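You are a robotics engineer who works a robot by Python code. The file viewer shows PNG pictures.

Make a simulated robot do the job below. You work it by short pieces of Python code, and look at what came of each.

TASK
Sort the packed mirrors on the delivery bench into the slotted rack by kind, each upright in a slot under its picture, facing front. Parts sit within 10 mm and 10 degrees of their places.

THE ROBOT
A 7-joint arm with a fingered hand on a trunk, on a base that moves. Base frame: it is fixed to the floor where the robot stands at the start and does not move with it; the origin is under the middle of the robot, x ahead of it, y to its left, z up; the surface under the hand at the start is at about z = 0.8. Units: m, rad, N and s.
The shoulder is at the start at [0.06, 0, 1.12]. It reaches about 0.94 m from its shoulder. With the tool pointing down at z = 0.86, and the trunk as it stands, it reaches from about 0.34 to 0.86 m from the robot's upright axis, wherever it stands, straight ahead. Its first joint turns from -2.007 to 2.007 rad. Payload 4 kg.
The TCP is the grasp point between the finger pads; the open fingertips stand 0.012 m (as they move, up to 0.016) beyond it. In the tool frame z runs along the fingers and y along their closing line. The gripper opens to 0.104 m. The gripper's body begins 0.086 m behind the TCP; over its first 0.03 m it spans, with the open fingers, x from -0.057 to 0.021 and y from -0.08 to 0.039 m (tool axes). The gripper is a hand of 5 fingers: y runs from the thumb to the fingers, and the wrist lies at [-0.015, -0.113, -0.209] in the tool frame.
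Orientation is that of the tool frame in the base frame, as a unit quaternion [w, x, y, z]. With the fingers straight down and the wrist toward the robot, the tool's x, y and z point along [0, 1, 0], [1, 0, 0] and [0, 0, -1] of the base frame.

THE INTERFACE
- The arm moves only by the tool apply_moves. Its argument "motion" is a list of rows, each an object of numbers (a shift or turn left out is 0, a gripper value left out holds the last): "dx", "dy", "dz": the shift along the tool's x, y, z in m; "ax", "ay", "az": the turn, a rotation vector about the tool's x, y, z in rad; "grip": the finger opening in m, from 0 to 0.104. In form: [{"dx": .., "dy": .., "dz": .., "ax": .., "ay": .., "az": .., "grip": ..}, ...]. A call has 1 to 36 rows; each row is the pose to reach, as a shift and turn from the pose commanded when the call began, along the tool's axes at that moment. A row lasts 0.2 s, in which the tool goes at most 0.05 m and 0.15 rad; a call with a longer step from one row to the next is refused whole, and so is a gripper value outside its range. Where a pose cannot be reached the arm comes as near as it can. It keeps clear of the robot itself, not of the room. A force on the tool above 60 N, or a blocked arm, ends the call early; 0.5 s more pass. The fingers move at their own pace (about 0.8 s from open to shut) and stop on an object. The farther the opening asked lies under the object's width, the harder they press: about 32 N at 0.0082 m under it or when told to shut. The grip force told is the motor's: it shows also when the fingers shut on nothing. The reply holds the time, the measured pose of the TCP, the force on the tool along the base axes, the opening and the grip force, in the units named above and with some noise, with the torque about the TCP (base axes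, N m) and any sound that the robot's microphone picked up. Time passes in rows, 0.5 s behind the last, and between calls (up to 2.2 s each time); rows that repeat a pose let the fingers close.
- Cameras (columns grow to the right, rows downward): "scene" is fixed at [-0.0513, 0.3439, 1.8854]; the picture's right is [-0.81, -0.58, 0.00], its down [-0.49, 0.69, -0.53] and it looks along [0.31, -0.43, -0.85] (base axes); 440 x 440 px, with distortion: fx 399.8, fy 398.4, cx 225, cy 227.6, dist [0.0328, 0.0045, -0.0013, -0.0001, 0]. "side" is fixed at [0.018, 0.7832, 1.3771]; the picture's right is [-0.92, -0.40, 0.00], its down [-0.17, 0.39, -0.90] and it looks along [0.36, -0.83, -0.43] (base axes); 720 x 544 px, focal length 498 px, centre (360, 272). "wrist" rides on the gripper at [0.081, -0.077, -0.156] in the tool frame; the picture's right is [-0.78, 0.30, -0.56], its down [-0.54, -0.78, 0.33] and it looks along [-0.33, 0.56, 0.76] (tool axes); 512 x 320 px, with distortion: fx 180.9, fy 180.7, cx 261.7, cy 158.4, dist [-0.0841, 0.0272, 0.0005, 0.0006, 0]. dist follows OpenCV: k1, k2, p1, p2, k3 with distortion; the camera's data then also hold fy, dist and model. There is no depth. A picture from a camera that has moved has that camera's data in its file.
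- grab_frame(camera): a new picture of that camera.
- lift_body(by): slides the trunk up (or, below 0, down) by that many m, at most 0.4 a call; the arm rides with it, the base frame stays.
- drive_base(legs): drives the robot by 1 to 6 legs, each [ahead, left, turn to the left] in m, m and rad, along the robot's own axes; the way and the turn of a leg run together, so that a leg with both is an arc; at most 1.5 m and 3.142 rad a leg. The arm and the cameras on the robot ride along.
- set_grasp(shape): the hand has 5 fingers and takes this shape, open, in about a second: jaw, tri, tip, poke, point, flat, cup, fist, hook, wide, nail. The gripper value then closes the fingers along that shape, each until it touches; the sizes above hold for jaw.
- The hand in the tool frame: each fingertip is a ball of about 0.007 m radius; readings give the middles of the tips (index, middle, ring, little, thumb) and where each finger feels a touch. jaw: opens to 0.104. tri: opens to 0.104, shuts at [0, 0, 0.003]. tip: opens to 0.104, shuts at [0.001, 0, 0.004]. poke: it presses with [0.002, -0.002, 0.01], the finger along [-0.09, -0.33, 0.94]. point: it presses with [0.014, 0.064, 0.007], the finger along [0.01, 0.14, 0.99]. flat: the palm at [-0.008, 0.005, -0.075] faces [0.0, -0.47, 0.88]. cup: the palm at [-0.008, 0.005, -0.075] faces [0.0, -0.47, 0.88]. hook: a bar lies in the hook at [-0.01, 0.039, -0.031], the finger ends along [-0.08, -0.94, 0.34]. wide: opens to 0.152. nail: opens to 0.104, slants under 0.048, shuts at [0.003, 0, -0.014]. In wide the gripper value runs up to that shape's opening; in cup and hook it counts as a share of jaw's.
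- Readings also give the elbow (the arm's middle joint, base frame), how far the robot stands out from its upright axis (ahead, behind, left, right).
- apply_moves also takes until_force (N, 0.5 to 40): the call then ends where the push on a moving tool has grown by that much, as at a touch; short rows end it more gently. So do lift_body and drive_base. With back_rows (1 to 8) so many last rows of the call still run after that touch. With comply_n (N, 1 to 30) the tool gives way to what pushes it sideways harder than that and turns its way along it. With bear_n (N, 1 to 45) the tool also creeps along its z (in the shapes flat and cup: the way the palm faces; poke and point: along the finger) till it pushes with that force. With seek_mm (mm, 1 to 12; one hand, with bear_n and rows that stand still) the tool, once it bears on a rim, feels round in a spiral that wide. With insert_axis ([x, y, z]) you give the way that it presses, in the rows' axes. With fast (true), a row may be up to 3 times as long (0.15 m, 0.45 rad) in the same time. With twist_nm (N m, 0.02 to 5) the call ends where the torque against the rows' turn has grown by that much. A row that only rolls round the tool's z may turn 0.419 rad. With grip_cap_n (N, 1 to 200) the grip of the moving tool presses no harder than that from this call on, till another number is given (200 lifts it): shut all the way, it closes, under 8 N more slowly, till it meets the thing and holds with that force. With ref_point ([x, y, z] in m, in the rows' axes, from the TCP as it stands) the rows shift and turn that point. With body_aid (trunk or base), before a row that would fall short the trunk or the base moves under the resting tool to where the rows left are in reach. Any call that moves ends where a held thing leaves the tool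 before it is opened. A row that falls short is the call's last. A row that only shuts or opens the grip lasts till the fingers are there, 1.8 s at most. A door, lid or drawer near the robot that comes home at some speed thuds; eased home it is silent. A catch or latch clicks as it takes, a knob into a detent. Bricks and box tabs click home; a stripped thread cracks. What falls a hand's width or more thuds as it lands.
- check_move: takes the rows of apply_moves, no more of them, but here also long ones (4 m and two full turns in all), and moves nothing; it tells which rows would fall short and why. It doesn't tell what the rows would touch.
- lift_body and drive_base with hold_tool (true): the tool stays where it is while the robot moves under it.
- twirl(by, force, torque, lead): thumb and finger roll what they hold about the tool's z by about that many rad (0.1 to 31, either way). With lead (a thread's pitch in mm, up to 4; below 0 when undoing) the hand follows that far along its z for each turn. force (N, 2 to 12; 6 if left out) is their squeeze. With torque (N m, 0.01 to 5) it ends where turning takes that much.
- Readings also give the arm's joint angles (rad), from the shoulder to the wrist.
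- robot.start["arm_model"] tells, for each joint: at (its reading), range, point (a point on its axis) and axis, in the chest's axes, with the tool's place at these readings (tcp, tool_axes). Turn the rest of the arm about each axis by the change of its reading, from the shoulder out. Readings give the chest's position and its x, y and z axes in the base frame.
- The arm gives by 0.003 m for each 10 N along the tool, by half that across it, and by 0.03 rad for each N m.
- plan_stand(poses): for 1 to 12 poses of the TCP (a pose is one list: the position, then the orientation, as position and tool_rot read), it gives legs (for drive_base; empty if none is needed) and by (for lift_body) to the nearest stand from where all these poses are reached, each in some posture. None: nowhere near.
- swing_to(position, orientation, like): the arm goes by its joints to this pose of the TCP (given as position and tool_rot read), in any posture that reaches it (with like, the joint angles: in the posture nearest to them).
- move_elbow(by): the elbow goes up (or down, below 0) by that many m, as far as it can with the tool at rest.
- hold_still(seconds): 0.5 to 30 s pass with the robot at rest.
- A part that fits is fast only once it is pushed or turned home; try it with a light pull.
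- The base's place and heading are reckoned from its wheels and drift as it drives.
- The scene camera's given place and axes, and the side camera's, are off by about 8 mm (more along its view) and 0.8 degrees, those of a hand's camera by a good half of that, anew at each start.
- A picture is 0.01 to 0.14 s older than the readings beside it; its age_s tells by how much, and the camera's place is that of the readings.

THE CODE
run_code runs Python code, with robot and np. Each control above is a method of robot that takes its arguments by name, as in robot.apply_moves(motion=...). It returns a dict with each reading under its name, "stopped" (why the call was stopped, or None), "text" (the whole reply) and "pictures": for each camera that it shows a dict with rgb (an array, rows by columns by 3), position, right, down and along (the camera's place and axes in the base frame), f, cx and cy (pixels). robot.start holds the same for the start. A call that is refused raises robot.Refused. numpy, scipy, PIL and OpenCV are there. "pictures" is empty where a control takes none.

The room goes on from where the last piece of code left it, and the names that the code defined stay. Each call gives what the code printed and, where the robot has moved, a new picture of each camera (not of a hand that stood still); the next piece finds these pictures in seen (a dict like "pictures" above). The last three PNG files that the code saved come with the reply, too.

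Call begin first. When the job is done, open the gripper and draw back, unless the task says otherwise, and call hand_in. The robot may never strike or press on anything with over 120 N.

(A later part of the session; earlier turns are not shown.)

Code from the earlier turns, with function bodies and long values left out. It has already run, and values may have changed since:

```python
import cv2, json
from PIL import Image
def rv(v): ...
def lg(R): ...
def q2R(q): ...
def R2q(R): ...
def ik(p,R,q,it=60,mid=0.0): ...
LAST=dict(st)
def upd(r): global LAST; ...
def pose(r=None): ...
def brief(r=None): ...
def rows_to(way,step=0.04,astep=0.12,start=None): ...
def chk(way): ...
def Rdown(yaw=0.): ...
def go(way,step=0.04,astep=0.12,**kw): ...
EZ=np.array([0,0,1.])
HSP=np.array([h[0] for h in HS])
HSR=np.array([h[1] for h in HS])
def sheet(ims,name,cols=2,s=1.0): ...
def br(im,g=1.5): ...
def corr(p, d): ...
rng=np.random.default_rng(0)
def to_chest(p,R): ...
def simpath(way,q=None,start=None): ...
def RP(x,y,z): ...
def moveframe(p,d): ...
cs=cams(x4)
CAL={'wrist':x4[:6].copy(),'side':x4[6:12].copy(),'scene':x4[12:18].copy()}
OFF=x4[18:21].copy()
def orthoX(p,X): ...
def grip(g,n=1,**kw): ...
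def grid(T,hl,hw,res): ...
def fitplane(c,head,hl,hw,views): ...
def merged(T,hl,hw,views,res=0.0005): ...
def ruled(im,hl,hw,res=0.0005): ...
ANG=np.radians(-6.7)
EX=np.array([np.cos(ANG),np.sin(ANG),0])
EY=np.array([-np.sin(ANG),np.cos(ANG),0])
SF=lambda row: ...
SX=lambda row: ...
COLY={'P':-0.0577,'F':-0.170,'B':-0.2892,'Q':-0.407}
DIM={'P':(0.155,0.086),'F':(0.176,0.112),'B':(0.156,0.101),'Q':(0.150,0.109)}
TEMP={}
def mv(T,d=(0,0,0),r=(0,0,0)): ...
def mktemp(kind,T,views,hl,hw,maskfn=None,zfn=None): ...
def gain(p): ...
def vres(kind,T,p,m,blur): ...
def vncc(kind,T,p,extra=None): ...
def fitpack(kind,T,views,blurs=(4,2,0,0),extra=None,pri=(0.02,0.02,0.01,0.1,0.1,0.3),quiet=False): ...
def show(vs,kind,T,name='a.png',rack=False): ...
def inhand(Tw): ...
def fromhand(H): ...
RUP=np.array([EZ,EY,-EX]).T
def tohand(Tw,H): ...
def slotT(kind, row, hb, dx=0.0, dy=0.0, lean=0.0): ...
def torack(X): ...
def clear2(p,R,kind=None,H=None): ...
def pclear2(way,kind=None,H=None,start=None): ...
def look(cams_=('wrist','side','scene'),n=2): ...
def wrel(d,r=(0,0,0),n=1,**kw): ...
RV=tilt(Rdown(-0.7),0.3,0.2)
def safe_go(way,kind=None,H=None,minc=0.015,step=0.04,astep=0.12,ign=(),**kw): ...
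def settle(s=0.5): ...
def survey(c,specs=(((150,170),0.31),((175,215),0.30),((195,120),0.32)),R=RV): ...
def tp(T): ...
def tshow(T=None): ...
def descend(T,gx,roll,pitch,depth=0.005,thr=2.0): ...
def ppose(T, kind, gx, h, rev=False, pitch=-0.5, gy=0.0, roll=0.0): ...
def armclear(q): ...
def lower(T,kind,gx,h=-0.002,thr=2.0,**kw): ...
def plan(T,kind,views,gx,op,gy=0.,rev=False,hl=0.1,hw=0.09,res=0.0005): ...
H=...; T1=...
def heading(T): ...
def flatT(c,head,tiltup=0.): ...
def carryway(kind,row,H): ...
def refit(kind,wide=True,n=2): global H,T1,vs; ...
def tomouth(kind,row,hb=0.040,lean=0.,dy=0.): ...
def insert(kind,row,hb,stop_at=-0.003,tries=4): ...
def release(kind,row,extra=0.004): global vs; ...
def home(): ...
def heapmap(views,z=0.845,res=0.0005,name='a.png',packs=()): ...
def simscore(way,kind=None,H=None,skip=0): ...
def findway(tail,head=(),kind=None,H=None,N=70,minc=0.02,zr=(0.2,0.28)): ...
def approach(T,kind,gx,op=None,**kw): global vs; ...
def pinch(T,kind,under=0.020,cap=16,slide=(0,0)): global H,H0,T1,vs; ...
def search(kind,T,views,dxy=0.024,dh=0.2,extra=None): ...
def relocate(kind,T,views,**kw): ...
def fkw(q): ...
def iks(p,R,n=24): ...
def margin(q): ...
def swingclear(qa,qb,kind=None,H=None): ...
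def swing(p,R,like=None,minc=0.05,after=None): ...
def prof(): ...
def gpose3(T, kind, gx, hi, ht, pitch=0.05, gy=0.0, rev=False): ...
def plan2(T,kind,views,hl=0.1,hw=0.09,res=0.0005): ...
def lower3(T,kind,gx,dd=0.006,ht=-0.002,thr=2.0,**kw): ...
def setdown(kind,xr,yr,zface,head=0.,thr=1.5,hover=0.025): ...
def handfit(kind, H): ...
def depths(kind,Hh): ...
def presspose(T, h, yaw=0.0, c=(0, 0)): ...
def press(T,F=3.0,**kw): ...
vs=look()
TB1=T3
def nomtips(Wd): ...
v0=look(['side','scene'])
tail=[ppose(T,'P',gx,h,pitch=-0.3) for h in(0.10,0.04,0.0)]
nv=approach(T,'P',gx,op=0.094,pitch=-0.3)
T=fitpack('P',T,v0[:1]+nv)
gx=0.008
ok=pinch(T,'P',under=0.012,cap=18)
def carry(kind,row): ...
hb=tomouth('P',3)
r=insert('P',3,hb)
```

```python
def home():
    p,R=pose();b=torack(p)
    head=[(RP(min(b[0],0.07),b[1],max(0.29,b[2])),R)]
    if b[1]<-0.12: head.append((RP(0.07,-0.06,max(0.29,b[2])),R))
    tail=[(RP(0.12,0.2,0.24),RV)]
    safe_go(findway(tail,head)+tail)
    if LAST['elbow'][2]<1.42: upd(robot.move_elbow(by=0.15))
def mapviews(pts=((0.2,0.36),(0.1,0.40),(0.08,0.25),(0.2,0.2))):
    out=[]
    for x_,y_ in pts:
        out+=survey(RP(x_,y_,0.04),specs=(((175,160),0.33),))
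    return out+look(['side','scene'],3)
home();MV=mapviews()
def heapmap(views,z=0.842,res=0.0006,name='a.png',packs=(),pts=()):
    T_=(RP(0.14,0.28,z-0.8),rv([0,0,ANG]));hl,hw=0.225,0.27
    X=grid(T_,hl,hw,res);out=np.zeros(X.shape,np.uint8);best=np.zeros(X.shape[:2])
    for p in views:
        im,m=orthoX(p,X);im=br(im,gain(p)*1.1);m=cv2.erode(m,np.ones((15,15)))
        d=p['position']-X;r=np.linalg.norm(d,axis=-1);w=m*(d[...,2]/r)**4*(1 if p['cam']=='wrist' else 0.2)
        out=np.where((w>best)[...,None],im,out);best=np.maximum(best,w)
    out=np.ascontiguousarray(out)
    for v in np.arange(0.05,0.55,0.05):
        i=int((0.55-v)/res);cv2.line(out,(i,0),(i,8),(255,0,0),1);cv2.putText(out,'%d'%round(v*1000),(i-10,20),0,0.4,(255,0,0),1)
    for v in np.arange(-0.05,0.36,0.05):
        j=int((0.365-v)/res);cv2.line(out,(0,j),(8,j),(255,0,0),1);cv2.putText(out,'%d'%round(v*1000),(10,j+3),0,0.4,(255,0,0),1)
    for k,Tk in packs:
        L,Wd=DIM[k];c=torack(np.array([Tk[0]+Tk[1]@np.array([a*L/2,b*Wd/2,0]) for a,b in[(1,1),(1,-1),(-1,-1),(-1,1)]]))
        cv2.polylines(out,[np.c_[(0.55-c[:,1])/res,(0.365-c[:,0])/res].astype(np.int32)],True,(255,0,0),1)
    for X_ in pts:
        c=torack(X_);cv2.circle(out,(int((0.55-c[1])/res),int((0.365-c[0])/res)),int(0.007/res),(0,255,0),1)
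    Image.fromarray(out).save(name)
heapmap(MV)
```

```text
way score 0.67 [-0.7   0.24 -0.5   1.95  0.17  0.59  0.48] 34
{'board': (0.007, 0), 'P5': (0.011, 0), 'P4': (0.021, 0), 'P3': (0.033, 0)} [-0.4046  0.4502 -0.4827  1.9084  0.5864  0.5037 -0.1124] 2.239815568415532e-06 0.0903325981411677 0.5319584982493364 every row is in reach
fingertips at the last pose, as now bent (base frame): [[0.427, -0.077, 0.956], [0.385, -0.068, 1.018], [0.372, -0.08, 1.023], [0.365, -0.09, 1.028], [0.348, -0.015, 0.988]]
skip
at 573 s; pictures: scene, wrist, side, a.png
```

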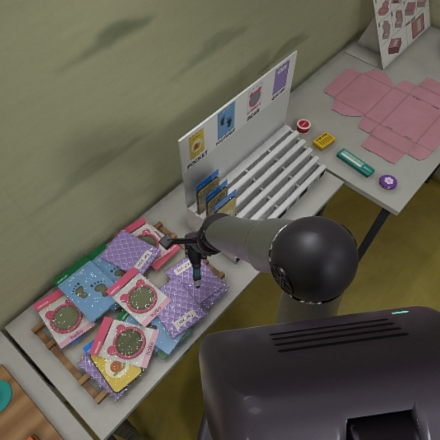

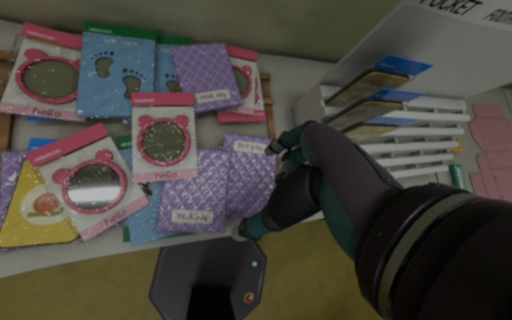

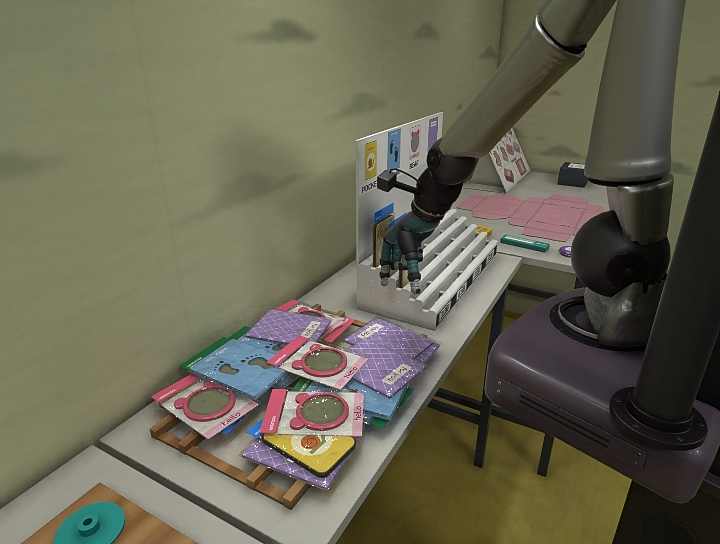

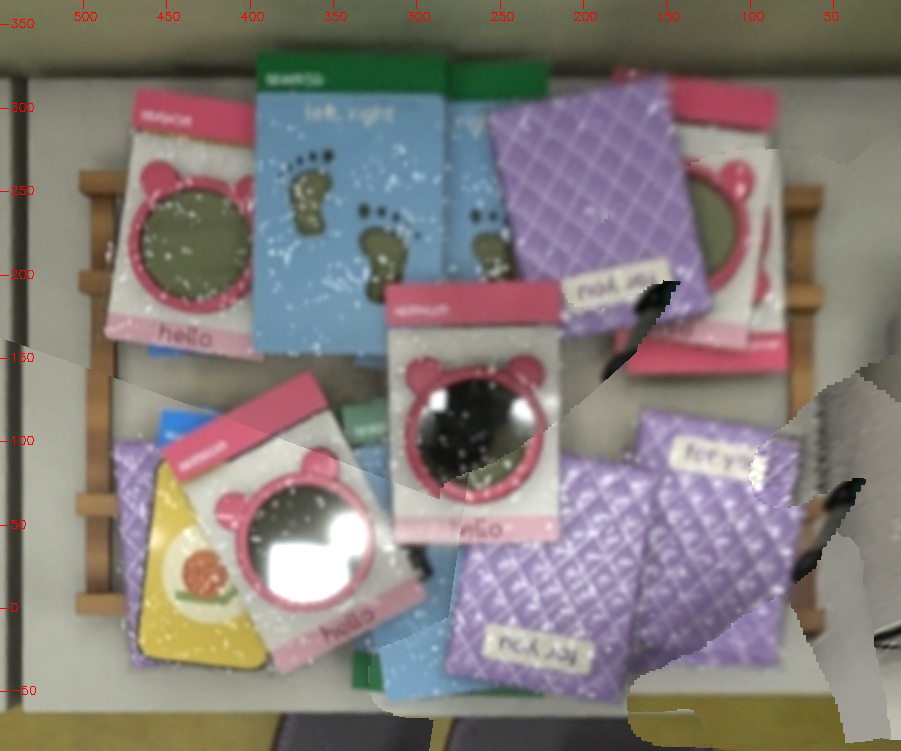

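```python
PK={}
def rT(x_,y_,z_,h_): return flatT(RP(x_,y_,z_),ANG+h_)
WV=MV[:-2]+MV[-2:-1]
PK['B1']=('B',fitpack('B',TB1,WV));PK['B2']=('B',relocate('B',rT(0.052,0.372,0.046,0.52),WV,dxy=0.012,dh=0.1))
cF=RP(0.242,0.342,0.045)
Tf,d=fitplane(cF+EX*0.012,ANG,0.06,0.045,WV);print(d)
Tf=mv(Tf,(-0.012,0,0))
sheet([ruled(merged(Tf,0.11,0.075,vv_,0.0004),0.11,0.075,0.0004) for vv_ in (MV[:2],MV[-2:-1])],'a.png',2,1.2)
print(torack(Tf[0]))
```

```text
B c [0.3895 0.1193 0.8536] head -0.103 n [-0.008  0.007  1.   ] ncc [(0.87, 0.78), (0.87, 0.93), (0.95, 1.0), (0.8, 1.0)]
B c [0.3369 0.2334 0.8448] head 0.366 n [-0.     0.001  1.   ] ncc [(0.88, 1.0), (0.83, 1.0), (0.86, 1.0), (0.82, 1.0)]
[-0.0004 -0.0119  0.0131]
[0.242  0.342  0.0447]
at 573 s; pictures: a.png
```

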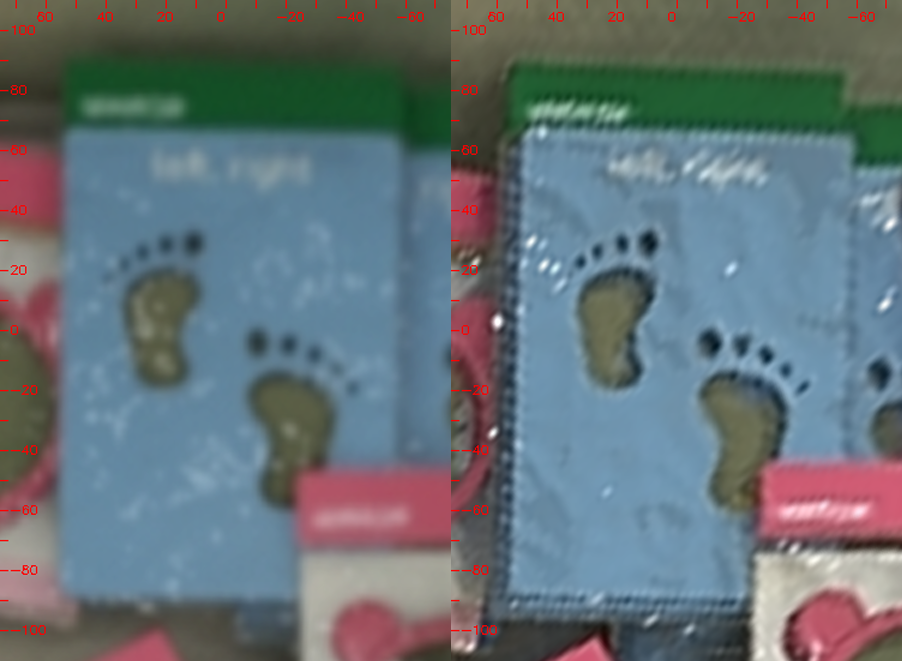

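```python
Tf2=mv(Tf,(-0.0007,-0.002,0.0008),(0,0,-0.012));DIM['F']=(0.181,0.113)
zF=lambda b,a:np.where(b>0.067,-0.004,-0.0008)
mF=lambda b,a:~((b<-0.04)&(a<-0.018))
mktemp('F',Tf2,MV[:3],0.089,0.055,maskfn=mF,zfn=zF)
PK['F1']=('F',fitpack('F',Tf2,WV))
PK['Q1']=('Q',relocate('Q',rT(0.018,0.218,0.045,np.pi-0.17),WV,dxy=0.012,dh=0.1))
PK['Q3']=('Q',relocate('Q',rT(0.238,0.193,0.045,np.pi+0.2),WV,dxy=0.012,dh=0.1))
# board picture as a landmark
TBOARD=(RP(0.1848,-0.29,0.325),RUP);DIM['board']=(0.1,0.3)
mktemp('board',TBOARD,[cs[k] for k in (13,14,16,17)],0.05,0.17)
t=TEMP['board'];t['mask']=cv2.erode((t['im'].sum(2)>0).astype(np.uint8),np.ones((7,7)),borderValue=1)>0
ODO=np.zeros(3);CO=np.array([0.35,0.1,0])
def o2wP(p): return rv([0,0,ODO[2]])@(np.array(p,float)-CO)+CO+np.array([ODO[0],ODO[1],0])
def w2oP(p): return rv([0,0,-ODO[2]])@(np.array(p,float)-CO-np.array([ODO[0],ODO[1],0]))+CO
def pose(r=None):
    r=r or LAST
    return o2wP(r['position']),rv([0,0,ODO[2]])@q2R(r['tool_rot'])
def chest(): return o2wP(LAST['chest position']),rv([0,0,ODO[2]])@np.array(LAST['chest axes']).T
def cal(p):
    c=corr(p,CAL[p['cam']]);c['odo']=ODO.copy()
    return moveframe(c,ODO if p['cam']=='wrist' else OFF)
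def swing(p,R,like=None,minc=0.05,after=None):
    qa=np.array(LAST['joint angles']);c=[]
    for q in ([ik(*to_chest(p,R),like)[0]] if like is not None else iks(p,R)):
        m=swingclear(qa,q);s=min(margin(q),0.7)-0.35*abs(q[2])-0.15*abs(q[4])+0.4*min(abs(q[5]),0.6)
        if after is not None:
            q2,e,ac,mm=simpath(after,q=q,start=(p,R));s+=2*min(mm,0.3)-(5 if e>0.002 or ac<0.02 else 0)
        if m>minc: c.append((s,m,q))
    c.sort(key=lambda t:-t[0]);s,m,q=c[0];print('swing',round(s,2),round(m,3),q.round(2))
    r=upd(robot.swing_to(position=[float(v) for v in w2oP(p)],orientation=R2q(rv([0,0,-ODO[2]])@R),like=[float(v) for v in q]))
    if r['stopped']: brief();raise RuntimeError(r['stopped'])
    return r
safe_go([(np.array([0.40,0.12,1.08]),RV)])
r=upd(robot.drive_base(legs=[[0,0,0.29],[-0.085,-0.122,0]]));print(r['stopped'],r['robot x, y, heading'],r['chest position'],r['position'])
```

```text
F c [0.5223 0.1785 0.8456] head -0.131 n [0.011 0.014 1.   ] ncc [(0.93, 1.0), (0.97, 1.0), (0.97, 1.0), (0.87, 1.0)]
Q c [0.289  0.0846 0.8455] head 2.854 n [-0.013 -0.007  1.   ] ncc [(0.72, 0.66), (-0.0, 0.32), (0.44, 1.0), (0.42, 1.0)]
Q c [0.501  0.0296 0.8448] head -3.035 n [ 0.016 -0.027  0.999] ncc [(0.28, 0.76), (0.58, 1.0), (0.59, 1.0), (0.49, 1.0)]
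None [-0.201, 0.0066, -0.113] [-0.2006, 0.0091, 1.1199] [0.2822, 0.1609, 1.0788]
at 577 s; pictures: scene, wrist, side
```

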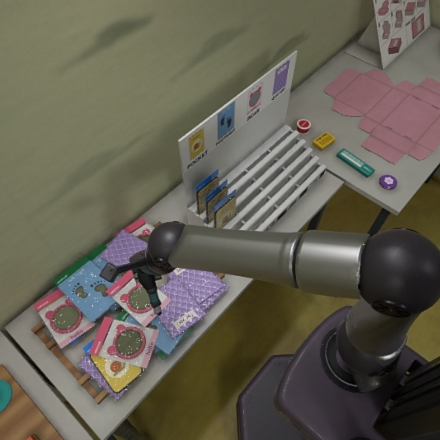

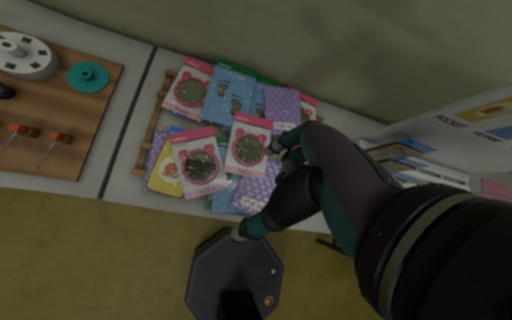

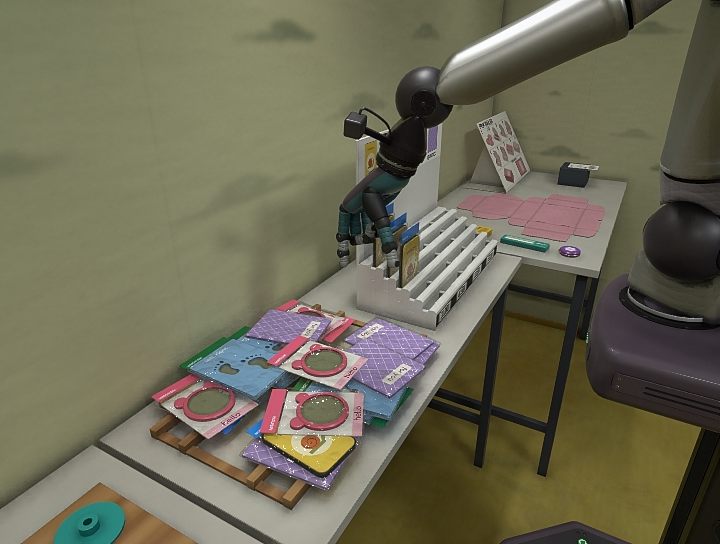

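```python
NV_=[]
for x_,y_ in ((0.15,0.36),(0.08,0.33),(0.12,0.26)):
    NV_+=survey(RP(x_,y_,0.04),specs=(((175,160),0.33),))
Rb=rv(EY*-0.55)@Rdown(ANG-0.25)
ws=[(RP(0.03,-0.12,0.30),Rb),(RP(0.05,-0.26,0.28),Rb),(RP(0.03,-0.36,0.27),rv(EZ*0.2)@Rb),(RP(0.06,-0.44,0.26),rv(EZ*0.4)@Rb)]
safe_go([(RP(0.03,0.1,0.30),RV)])
BV=[]
for w in ws:
    safe_go([w],minc=0.03);settle();BV+=look(['wrist'])
def odofit(items):
    # items: (kind,T,view); views carry the ODO they were made with
    d=np.zeros(3);sc=np.array([.0007,.0007,.002])
    for blur in (5,3,1.5,0,0):
        ms=[]
        for k,T_,v in items:
            t=TEMP[k];_,m=orthoX(moveframe(v,d),T_[0]+t['pts']@T_[1].T);ms.append((cv2.erode(m,np.ones((7,7)),borderValue=1)>0)&t['mask'])
        def res(d): return np.concatenate([vres(k,T_,moveframe(v,d),m,blur) for (k,T_,v),m in zip(items,ms) if m.sum()>500])
        for it in range(4):
            e=res(d);J=np.array([(res(d+np.eye(3)[i]*sc)-res(d-np.eye(3)[i]*sc))/(2*sc[i]) for i in range(3)]).T
            s=1.5*np.median(np.abs(e))+1e-4;w=1/(1+(e/(3*s))**2)
            d=d-1.2*np.linalg.solve(J.T@(J*w[:,None]),J.T@(w*e))
    return d
ih=[(PK[n][0],PK[n][1],v) for n in('B1','B2','F1') for v in NV_];ib=[('board',TBOARD,v) for v in BV]
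d=odofit(ih+ib);print(d,odofit(ih),[vncc(k,T_,moveframe(v,d)) for k,T_,v in ih+ib])
for v in BV: print(torack(fitpack('board',TBOARD,[moveframe(v,d)],blurs=(1.5,0),pri=(.005,.005,.005,.001,.001,.001),quiet=True)[0])-torack(TBOARD[0]))
```

```text
[-0.0018 -0.0077 -0.011 ] [-0.0017 -0.0082 -0.01  ] [(0.87, 0.99), (0.94, 1.0), (0.94, 1.0), (0.87, 1.0), (0.88, 1.0), (0.86, 1.0), (0.96, 1.0), (0.96, 1.0), (0.96, 1.0), (0.85, 0.27), (0.95, 0.68), (0.9, 0.89), (0.91, 0.9)]
[ 0.0004 -0.0012  0.0001]
[-0.0014  0.0001  0.001 ]
[ 0.0008 -0.0014 -0.0009]
[-0.0015 -0.0019  0.001 ]
at 593 s; pictures: scene, wrist, side
```

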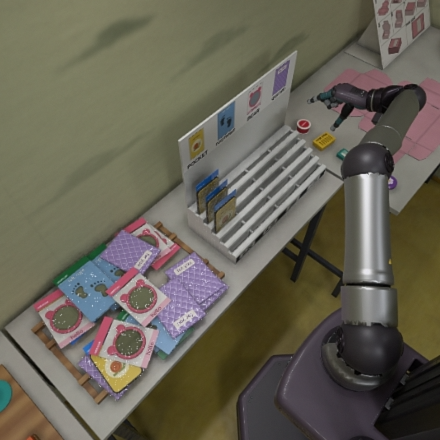

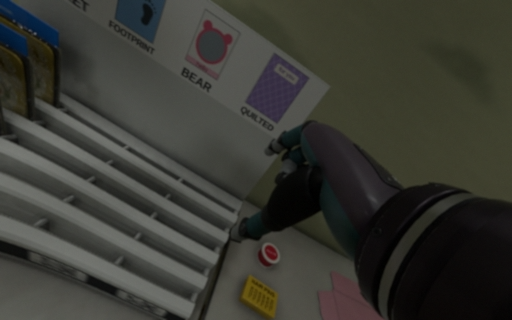

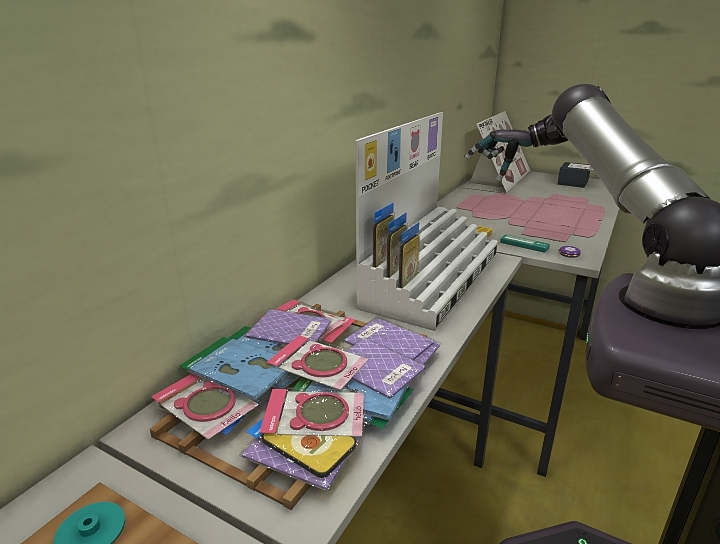

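```python
ODO=d+np.array([0.0002,0.0004,0])
home();upd(robot.set_grasp(shape='wide'));grip(0.114)
KIND='B';T=PK['B1'][1];gx=0.016
g0=gpose3(T,'B',gx,-0.008,-0.002);Hp=(g0[1].T@(T[0]-g0[0]),g0[1].T@T[1])
Tt=rT(0.006,0.205,0.054,np.pi)
def turnway(Ta,Tb,H,lift=0.025,sgn=None,n=6):
    dh=(heading(Tb)-heading(Ta)+np.pi)%(2*np.pi)-np.pi
    if sgn is not None and dh*sgn<0: dh+=sgn*2*np.pi
    z=max(Ta[0][2],Tb[0][2])+lift;way=[]
    for s in np.linspace(0,1,n+1):
        c=Ta[0]+(Tb[0]-Ta[0])*s;c[2]=z;way.append(tohand(flatT(c,heading(Ta)+dh*s),H))
    return way
tail=[gpose3(T,'B',gx,h-0.006,h) for h in(0.10,0.04,0.0)]
tw=turnway(T,Tt,Hp,sgn=1)
pre=findway(tail+tw);print(pclear2(pre+tail+tw,'B',None))
safe_go(pre+tail[:1],ign=('heap',),minc=0.012);settle();v1=look(['wrist'])
safe_go(tail[1:2],ign=('heap',),minc=0.012);settle();vs=look()
T=fitpack('B',T,v1+vs);brief()
sheet([plan2(T,'B',MV[2:3]),plan2(T,'B',vs[1:2])],'a.png',2,1)
```

```text
way score 1.02 [-0.97  0.71 -1.1   1.63  0.75  0.84  0.32] 44
way score 1.00 [-0.28  0.74 -0.3   1.87 -2.05 -0.95  0.8 ] 69
{'heap': (-0.012, 3), 'P3': (0.099, 10), 'P4': (0.107, 10), 'board': (0.108, 0)}
B c [0.3892 0.1201 0.8544] head -0.106 n [-0.006  0.012  1.   ] ncc [(0.74, 0.71), (0.78, 0.67), (0.8, 0.89), (0, 0)]
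t 607.5 p [0.4072, 0.1252, 0.8939] q [-0.015, 0.998, -0.046, 0.031] F [0.3, 0.5, 0.1] T [0.01, -0.03, 0.03] w 0.1134 gf 0.2 stop None J [-0.845, 1.079, -0.592, 1.197, -0.056, 1.19, 2.07]
at 607 s; pictures: scene, wrist, side, a.png
```

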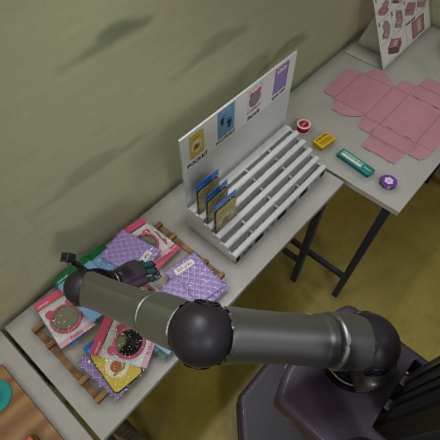

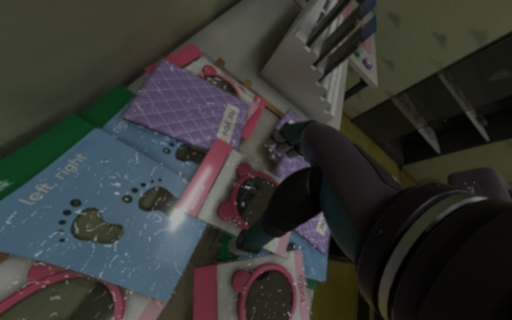

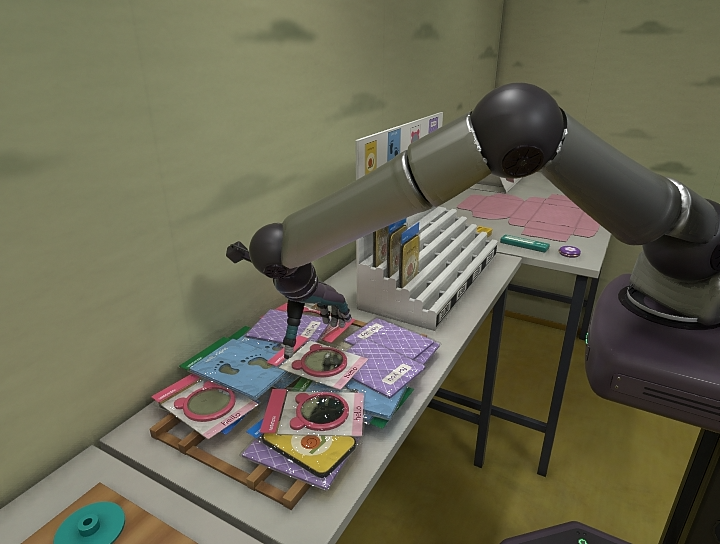

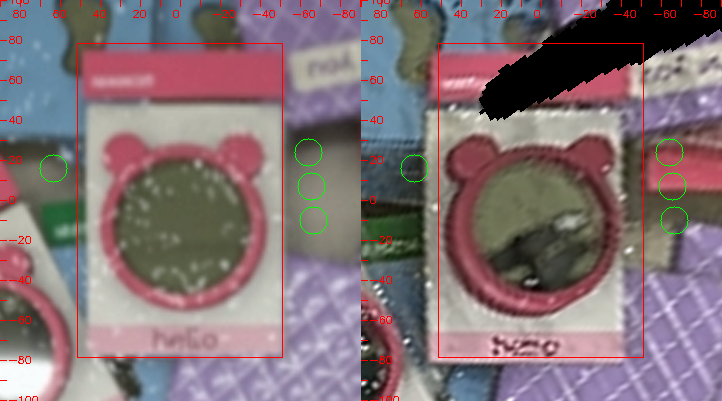

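```python
def turnway(Ta,Tb,H,lift=0.02,sgn=None,n=6):
    dh=(heading(Tb)-heading(Ta)+np.pi)%(2*np.pi)-np.pi
    if sgn is not None and dh*sgn<0: dh+=sgn*2*np.pi
    z=max(Ta[0][2],Tb[0][2])+lift;way=[]
    for s in np.linspace(0,1,n+1):
        c=Ta[0]+(Tb[0]-Ta[0])*s**2;c[2]=z;way.append(tohand(flatT(c,heading(Ta)+dh*s),H))
    return way
def held(): return LAST['grip_force']>3 and LAST.get('touch') and LAST['touch'][4] is not None
def transfer(T,kind,Tt,sgn=1,under=0.012,cap=12,drop=0.011):
    global H
    grip(DIM[kind][1]-under,grip_cap_n=cap);settle();tshow(T);H=inhand(T)
    wrel(EZ*0.004,n=3);wrel(EZ*0.012,n=3);settle();tshow()
    if not held(): print('LOST');return False
    tw=turnway(T,Tt,H,sgn=sgn)
    r=go(tw,step=0.025,astep=0.11);print(r['stopped']);tshow()
    if r['stopped'] or not held(): print('LOST');return False
    r=go([tohand(mv(Tt,(0,0,drop)),H)],step=0.004);tshow()
    grip(DIM[kind][1]+0.008);settle();wrel(EZ*0.05,n=3);settle();return True
lower3(T,'B',gx,dd=0.006,ht=-0.002)
ok=transfer(T,'B',Tt)
vs=look()
if ok: T=relocate('B',Tt,vs,dxy=0.018,dh=0.1);print(torack(T[0]));show(vs[:2],'B',T)
```

```text
free w0.1134 g0.1 Fz-0.0 i 62.8,-0.1 | m 64.3,1.6 | r 65.0,-2.4 | t -65.0,-0.9 h[-5.9 -8.5 -5.3 -0.3]
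w0.0970 g12.2 Fz2.7 i 56.6,2.6 >-5.9,-4.4 | m 54.3,3.3 >-3.8,0.8 | r 54.7,0.2 >-4.8,-0.1 | t -57.9,1.7 >5.6,-1.5 h[-6.1 -7.5 -5.3 -0.8]
in hand: centre [-16.4  -0.8  -2.2] rot [-0.04  -0.05   0.001]
w0.0961 g11.7 Fz-0.8 i 56.9,3.2 >-6.0,-6.7 | m 56.0,3.9 >-5.3,0.0 | r 55.1,-0.3 >-4.7,0.2 | t -57.1,1.7 >4.6,-1.0 
None
w0.0978 g11.9 Fz-1.5 i 56.9,3.2 >-6.6,-5.4 | m 55.0,2.8 >-5.5,1.3 | r 56.4,-0.4 >-6.4,-0.4 | t -56.5,2.3 >4.4,0.5 
w0.0966 g11.9 Fz-1.1 i 56.9,3.2 >-7.1,-5.5 | m 55.0,2.8 >-4.5,0.9 | r 55.3,0.4 >-4.9,0.2 | t -57.2,1.5 >5.4,0.9 
B c [0.2712 0.0677 0.8538] head 3.016 n [0.    0.016 1.   ] ncc [(0.76, 0.68), (0.84, 0.82), (0.9, 0.59)]
[0.0048 0.2007 0.0538]
at 628 s; pictures: scene, wrist, side, a.png
```

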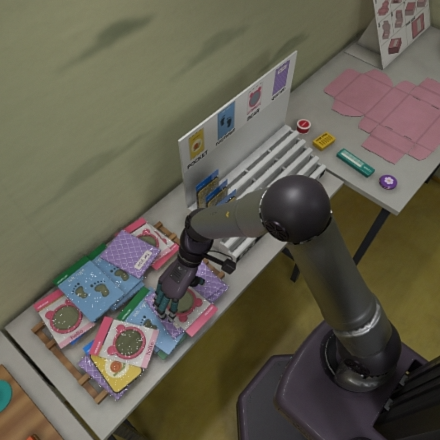

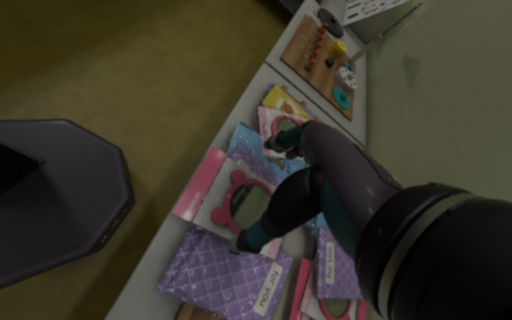

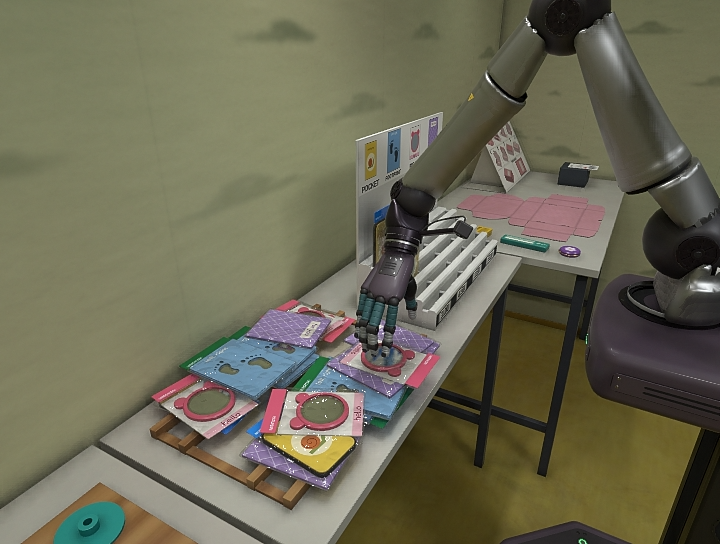

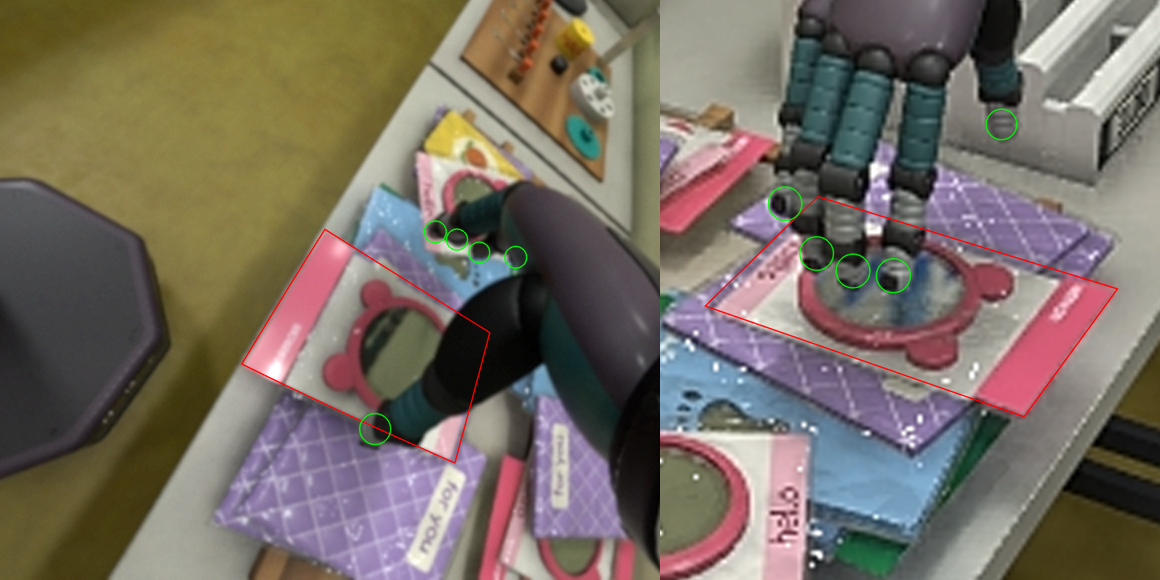

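```python
TH=0.008
def fpose(T,kind,depth,tau,h=0.,edge='top',off=0.):
    # flat pinch: midpoint of the tips 'depth' inside the edge, h over the mid-plane
    L,Wd=DIM[kind];a={'top':0,'left':np.pi/2,'bottom':np.pi,'right':-np.pi/2}[edge]
    E=T[1]@rv([0,0,a]);half=L/2 if edge in('top','bottom') else Wd/2
    x_,y_,z_=E.T
    zt=-np.cos(tau)*x_-np.sin(tau)*z_;yt=-np.cos(tau)*z_+np.sin(tau)*x_
    R=np.array([y_,yt,zt]).T
    return T[0]+x_*(half-depth)+y_*off+z_*(h-TH/2)-R@np.array([0,0,0.004]),R
HS_OPEN=HSP.copy(),HSR.copy()
def sethand(flat):
    global HSP,HSR
    HSP,HSR=HS_OPEN[0].copy(),HS_OPEN[1].copy()
    if flat:
        HSP[:7]=[(0,0.012,0.004),(-0.009,0.029,-0.006),(-0.009,0.041,-0.03),(0,-0.012,0.004),(0,0.03,-0.07),(-0.035,0.025,-0.055),(0,-0.035,-0.06)];HSR[:7]=[0.012,0.008,0.009,0.009,0.017,0.024,0.016]
wrel(EZ*0.06,n=2);upd(robot.set_grasp(shape='tri'));grip(0.024);sethand(True)
tau=0.4
tail=[fpose(T,'B',-0.03,tau,0.08),fpose(T,'B',-0.025,tau,0.0),fpose(T,'B',0.017,tau,0.0)]
pre=findway(tail);safe_go(pre+tail[:1],ign=('heap',));settle();v1=look(['wrist'])
safe_go(tail[1:2],ign=('heap',),step=0.02);settle();vs=look();T=fitpack('B',T,v1+vs);brief()
print(tp(T)[[0,1,4]]);show(vs[:2],'B',T)
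```

```text
way score 0.52 [-0.49  0.71  0.14  2.42 -2.38  0.57 -0.2 ] 68
B c [0.2707 0.0686 0.8551] head 3.020 n [ 0.001 -0.     1.   ] ncc [(0.83, 0.91), (0.66, 0.95), (0.79, 1.0), (0.88, 1.0)]
t 640.2 p [0.1664, 0.0864, 0.8541] q [0.363, -0.558, 0.619, -0.417] F [0.0, -0.1, -0.5] T [-0.01, 0.02, -0.01] w 0.024 gf 0.1 stop None J [-0.522, 0.709, 0.216, 2.512, -2.339, 0.668, -0.129]
[[ 0.1103  0.0095 -0.02  ]
 [ 0.1096 -0.0082 -0.02  ]
 [ 0.097  -0.0002  0.0156]]
at 640 s; pictures: scene, wrist, side, a.png
```

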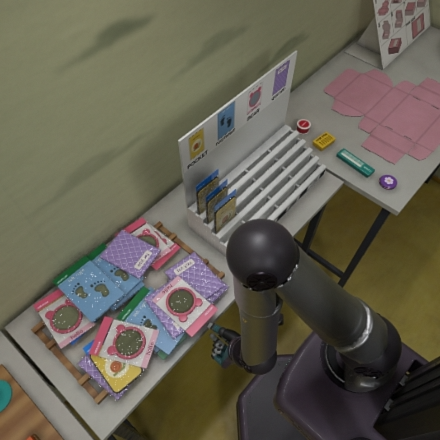

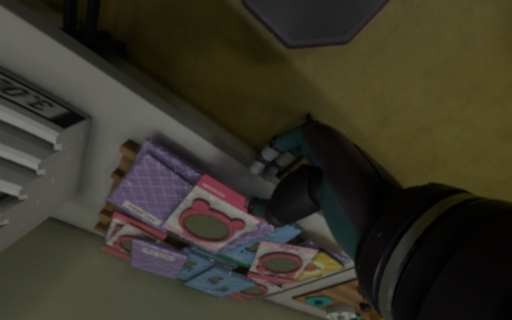

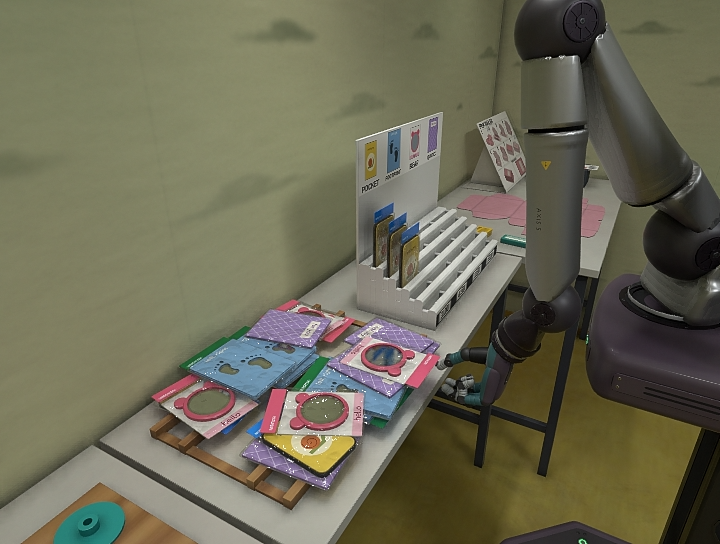

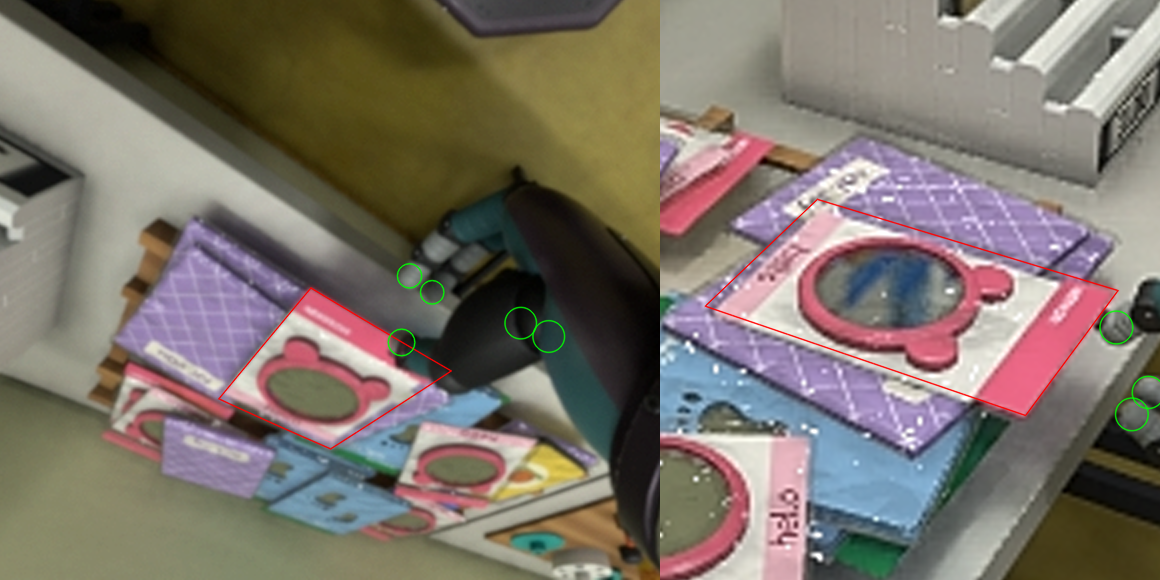

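```python
def Hflat(kind,depth):
    T0=(np.zeros(3),np.eye(3));p,R=fpose(T0,kind,depth,0.);return R.T@(-p),R.T
def liftway(T,kind,depth,tau,edge='top',extra=0.03):
    # swing the pinched edge up about the far edge, hand's turn unchanged
    p,R=fpose(T,kind,depth,tau,edge=edge);L,Wd=DIM[kind];ln=(L if edge in('top','bottom') else Wd)-depth
    a={'top':0,'left':np.pi/2,'bottom':np.pi,'right':-np.pi/2}[edge];x_,y_,z_=(T[1]@rv([0,0,a])).T
    way=[(p+x_*ln*(np.cos(s)-1)+z_*ln*np.sin(s),R) for s in np.linspace(0,tau,4)[1:]]
    return way+[(way[-1][0]+EZ*extra+x_*0.0,R)]
def topway(kind,row,H,lean=-0.1):
    L=DIM[kind][0]
    return [tohand(flatT(RP(0.04,0.14,0.20),ANG+np.pi,1.1),H)]
Hn=Hflat('B',0.017);print(Hn[0],Hn[1].round(2))
print(tohand(slotT('B',5,0.05),Hn))
```

```text
[ 0.     -0.004   0.0655] [[ 0.  1.  0.]
 [ 0.  0. -1.]
 [-1. -0. -0.]]
(array([ 0.3575, -0.4356,  1.081 ]), array([[ 0.1167,  0.9932,  0.    ],
       [ 0.9932, -0.1167,  0.    ],
       [ 0.    ,  0.    , -1.    ]]))
at 640 s; pictures: none, as the robot has not moved
```

```python
LEAN=-0.10
def slotway(kind,row,H):
    hb=0.06;zb=SF(row)+hb
    def at(x_,y_): 
        Tt=slotT(kind,row,hb,dx=x_-SX(row),dy=y_-COLY[kind],lean=LEAN*0.5);return tohand(Tt,H)
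    return [at(-0.02,0.07),at(-0.02,COLY[kind]),tohand(slotT(kind,row,hb,dx=-0.012,lean=LEAN),H)]
def findway(tail,head=(),kind=None,H=None,N=70,minc=0.02,zr=(0.2,0.28),xr=(0.04,0.2),yr=(0.13,0.33),noise=0.25):
    head=list(head);pa,Ra=head[-1] if head else pose();pb,Rb=tail[0];d=lg(Ra.T@Rb);cand=[]
    c0=clear2(pa,Ra,kind,H);c1=clear2(pb,Rb,kind,H)
    for k in range(N):
        if k==0: mids=[]
        else:
            dd=d
            if np.linalg.norm(d)>2.0 and k%2: dd=d*(1-2*np.pi/np.linalg.norm(d))
            ss=[0.5] if np.linalg.norm(dd)<1.6 else [0.33,0.67]
            mids=[(RP(rng.uniform(*xr),rng.uniform(*yr),rng.uniform(*zr)),Ra@rv(dd*s)@rv(rng.normal(size=3)*noise)) for s in ss]
        c=pclear2(mids+[tail[0]],kind,H,start=(pa,Ra))
        if any(v[0]<min(minc,c0[k_]-0.001,c1[k_]-0.001) for k_,v in c.items()): continue
        way=head+mids+list(tail);s,q=simscore(way)
        if s>-5: cand.append((s,head+mids,q))
    cand.sort(key=lambda t:-t[0])
    for s,pre,q in cand[:6]:
        r=robot.check_move(motion=rows_to(pre+list(tail),0.2,0.5))
        if 'every row is in reach' in r['text']:
            print('way score %.2f'%s,q.round(2),len(cand));return pre
        print('robot says',r['text'][:200])
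    raise RuntimeError('no way')
head=[fpose(T,'B',0.017,tau)]+liftway(T,'B',0.017,tau)[-1:]
tail=slotway('B',5,Hn)+[tohand(slotT('B',5,0.015,lean=LEAN),Hn)]
print(pclear2(tail,'B',Hn,start=tail[0]))
pre=findway(tail,head,'B',Hn,N=100,zr=(0.24,0.34),xr=(0.0,0.16),yr=(0.12,0.35))
print([(torack(p).round(2),R[:,2].round(2)) for p,R in pre])
```

```text
{'rail4': (-0.004, 3), 'rail5': (-0.004, 3), 'board': (0.003, 3), 'rail3': (0.014, 3)}
robot says would fall short: row 9, 10, 11, 12, 13 (row 9: joint 7 at its end (1 is at the shoulder); short by 0.012 m and 2.112 rad; another posture of the arm reaches the last pose; with body_aid the robot loo
robot says would fall short: row 11, 12, 13, 14, 15 (row 11: joint 7 at its end (1 is at the shoulder); short by 0.034 m and 2.112 rad; another posture of the arm reaches the last pose; with body_aid the robot l
robot says would fall short: row 10, 11, 12, 13, 14 (row 10: joint 1, 7 at its end (1 is at the shoulder); short by 0.015 m and 0.75 rad; another posture of the arm reaches the last pose; with body_aid the robot
robot says would fall short: row 10, 11, 12, 13, 14 (row 10: joint 7 at its end (1 is at the shoulder); short by 0.019 m and 2.147 rad; another posture of the arm reaches the last pose; with body_aid the robot l
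robot says would fall short: row 10, 11, 12, 13, 14 (row 10: joint 1, 7 at its end (1 is at the shoulder); short by 0.013 m and 0.75 rad; another posture of the arm reaches the last pose; with body_aid the robot
robot says would fall short: row 10, 11, 12, 13, 14 (row 10: joint 7 at its end (1 is at the shoulder); short by 0.026 m and 2.147 rad; another posture of the arm reaches the last pose; with body_aid the robot l
Traceback (most recent call last):
  File "code85", line 32, in <module>
    pre=findway(tail,head,'B',Hn,N=100,zr=(0.24,0.34),xr=(0.0,0.16),yr=(0.12,0.35))
  File "code85", line 28, in findway
    raise RuntimeError('no way')
RuntimeError: no way
at 640 s; pictures: scene, wrist, side
```

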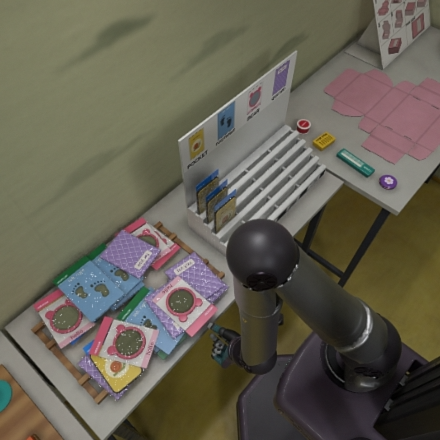

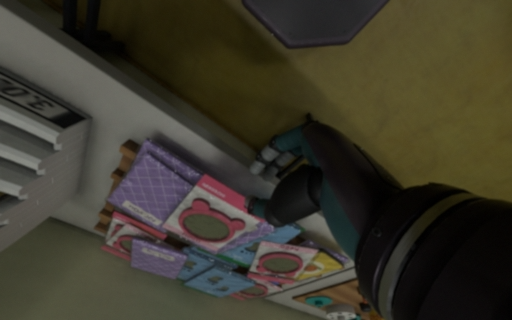

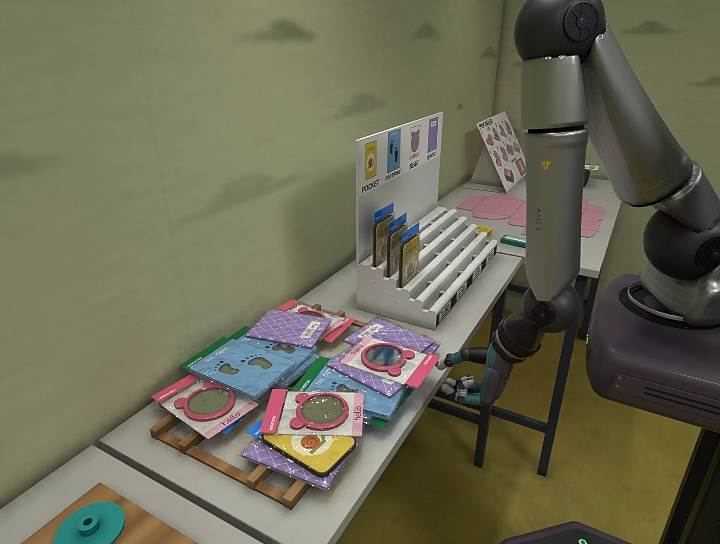

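```python
def swingplan(p,R,qa=None,kind=None,H=None,minc=0.04,after=None,n=24):
    qa=np.array(LAST['joint angles']) if qa is None else qa;c=[]
    for q in iks(p,R,n):
        m=swingclear(qa,q,kind,H);s=min(margin(q),0.7)-0.35*abs(q[2])-0.15*abs(q[4])+0.4*min(abs(q[5]),0.6)
        if m<minc: continue
        if after is not None:
            q2,e,ac,mm=simpath(after,q=q,start=(p,R));s+=2*min(mm,0.3)-(5 if e>0.002 or ac<0.02 else 0)
        dev=max(np.linalg.norm(fkw(qa+(q-qa)*t)[0]-(fkw(qa)[0]*(1-t)+p*t)) for t in np.linspace(0,1,9))
        c.append((s-5*max(0,dev-0.15),m,q,dev))
    c.sort(key=lambda t:-t[0]);return c
def swing(p,R,kind=None,H=None,**kw):
    c=swingplan(p,R,None,kind,H,**kw)
    for s,m,q,dev in c[:3]:
        if s<-2: break
        try: r=upd(robot.swing_to(position=[float(v) for v in w2oP(p)],orientation=R2q(rv([0,0,-ODO[2]])@R),like=[float(v) for v in q]))
        except robot.Refused as e: print('refused',e);continue
        print('swing',round(s,2),round(m,3),round(dev,2),q.round(2),'->',r['joint angles'])
        if r['stopped']: brief();raise RuntimeError(r['stopped'])
        return r
    raise RuntimeError('no swing')
up=(RP(0.03,0.22,0.29),fpose(T,'B',0.017,0.9)[1])
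q,e,ac,mm=simpath(head+[up]);print(q,e,ac,mm,pclear2([up],'B',Hn,start=head[-1]));r=chk(head+[up])
gate=(RP(0.03,0.14,0.32),tail[0][1])
c=swingplan(*gate,q,'B',Hn,after=tail)
for x_ in c[:3]: print(x_)
```

```text
[-0.0877  0.2791  0.3506  1.6925 -0.1135  1.1654 -2.6749] 5.2545050296915585e-05 0.11383591688648115 0.181008301104165 {'heap': (0.019, 0), 'rail3': (0.149, 0), 'rail4': (0.149, 0), 'rail2': (0.151, 0)}
every row is in reach
fingertips at the last pose, as now bent (base frame): [[0.288, 0.083, 1.073], [0.29, 0.101, 1.073], [0.275, 0.119, 1.135], [0.273, 0.131, 1.141], [0.318, 0.089, 1.097]]
(np.float64(0.7303878567549675), np.float64(0.04953061632216106), array([-0.1441, -0.0316, -0.0037,  2.0306, -0.194 ,  0.4581,  0.2773]), np.float64(0.03449625712564599))
(np.float64(0.7216497315235493), np.float64(0.049313551746822074), array([-0.1647, -0.0316, -0.0239,  2.0306, -0.1957,  0.4583,  0.2788]), np.float64(0.03453244176141354))
(np.float64(0.6987307255129374), np.float64(0.04875653620441317), array([-0.2172, -0.0317, -0.0753,  2.0306, -0.2001,  0.4586,  0.2826]), np.float64(0.03462123196955791))
at 640 s; pictures: scene, wrist, side
```

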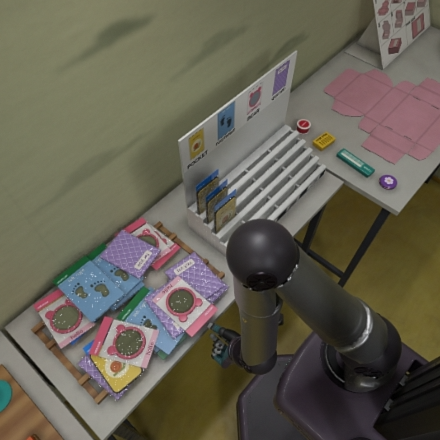

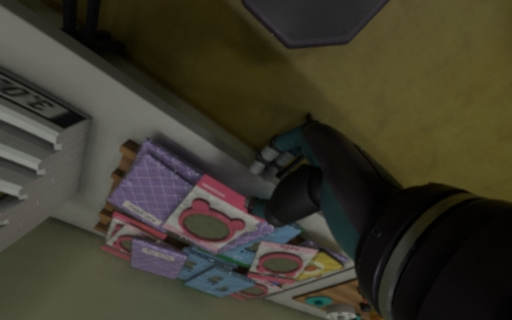

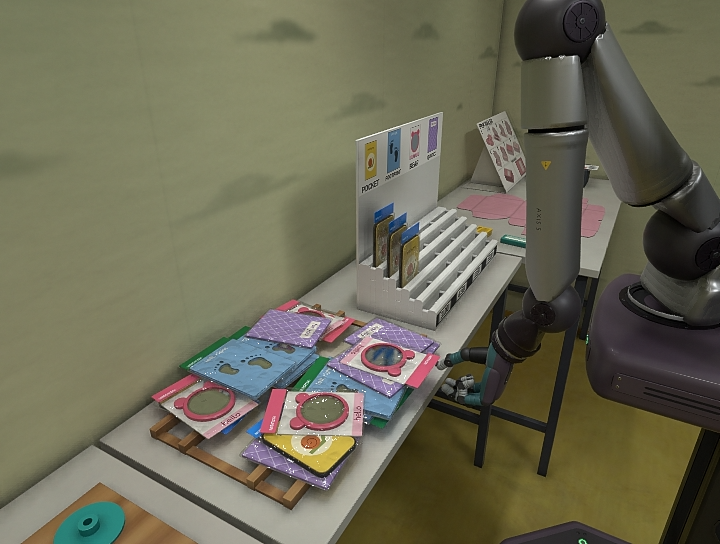

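```python
def flatgrab(T,kind,depth,tau,edge='top',h=-0.001,off=0.):
    global H
    go([fpose(T,kind,-0.012,tau,h,edge,off)],step=0.008);settle()
    r=go([fpose(T,kind,depth,tau,h,edge,off)],step=0.002,until_force=1.8);settle();print('touch' if r['stopped'] else 'free',(tp(T)[[0,1,4]]*1000).round(1).tolist());tshow()
    return not r['stopped']
def Hedge(kind,depth,edge='top',off=0.):
    T0=(np.zeros(3),np.eye(3));p,R=fpose(T0,kind,depth,0.,0,edge,off);return R.T@(-p),R.T
def flatlift(T,kind,depth,tau,edge='top',off=0.):
    global H
    grip(0.0,grip_cap_n=8);settle(0.8);tshow()
    if LAST['width']<0.003 and not any(t is not None for t in (LAST.get('touch') or [])): print('EMPTY');return False
    p,R=pose();p0=fpose(T,kind,depth,tau,edge=edge)[0];lw=liftway(T,kind,depth,tau,edge)
    go([(w[0]-p0+p,R) for w in lw[:-1]],step=0.006);settle();tshow()
    grip(0.0,grip_cap_n=24);settle(0.8)
    wrel(EZ*0.03,n=3);settle();tshow()
    H=Hedge(kind,depth,edge,off);refit(kind);return True
if flatgrab(T,'B',0.017,tau):
    ok=flatlift(T,'B',0.017,tau);show(vs[:2],'B',T1)
```

```text
free [[67.1, 10.0, -22.1], [66.4, -7.7, -21.8], [53.8, 0.9, 13.7]]
w0.0240 g0.0 Fz0.3 i 18.9,4.1 | m 18.4,4.6 | r -6.6,-55.5 | t -19.2,2.5 
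w0.0027 g8.5 Fz-0.1 i 7.9,3.4 >-5.0,-2.4 | m 5.3,4.0 >-5.2,-2.1 | r -5.3,-64.7 | t -6.8,2.2 >4.7,2.3 
w0.0033 g8.1 Fz-0.5 i 7.9,3.4 >-6.1,-1.6 | m 3.6,2.9 >-4.5,0.5 | r -3.9,-66.3 | t -6.8,2.2 >6.1,-0.7 
w0.0021 g23.7 Fz-0.6 i 6.7,2.0 >-3.8,-0.4 | m 2.9,3.3 >-3.4,0.2 | r -4.3,-65.4 | t -5.0,2.1 >3.8,0.2 
ncc [(0.56, 0.78), (0.6, 0.74), (0.82, 0.9)] H [ 1.4 -3.5 64.7] [-1.325  1.139  1.377] bot [ 84.9 197.7  79.1] [ 2.461 -0.104  1.643] g 23.9
at 655 s; pictures: scene, wrist, side, a.png
```

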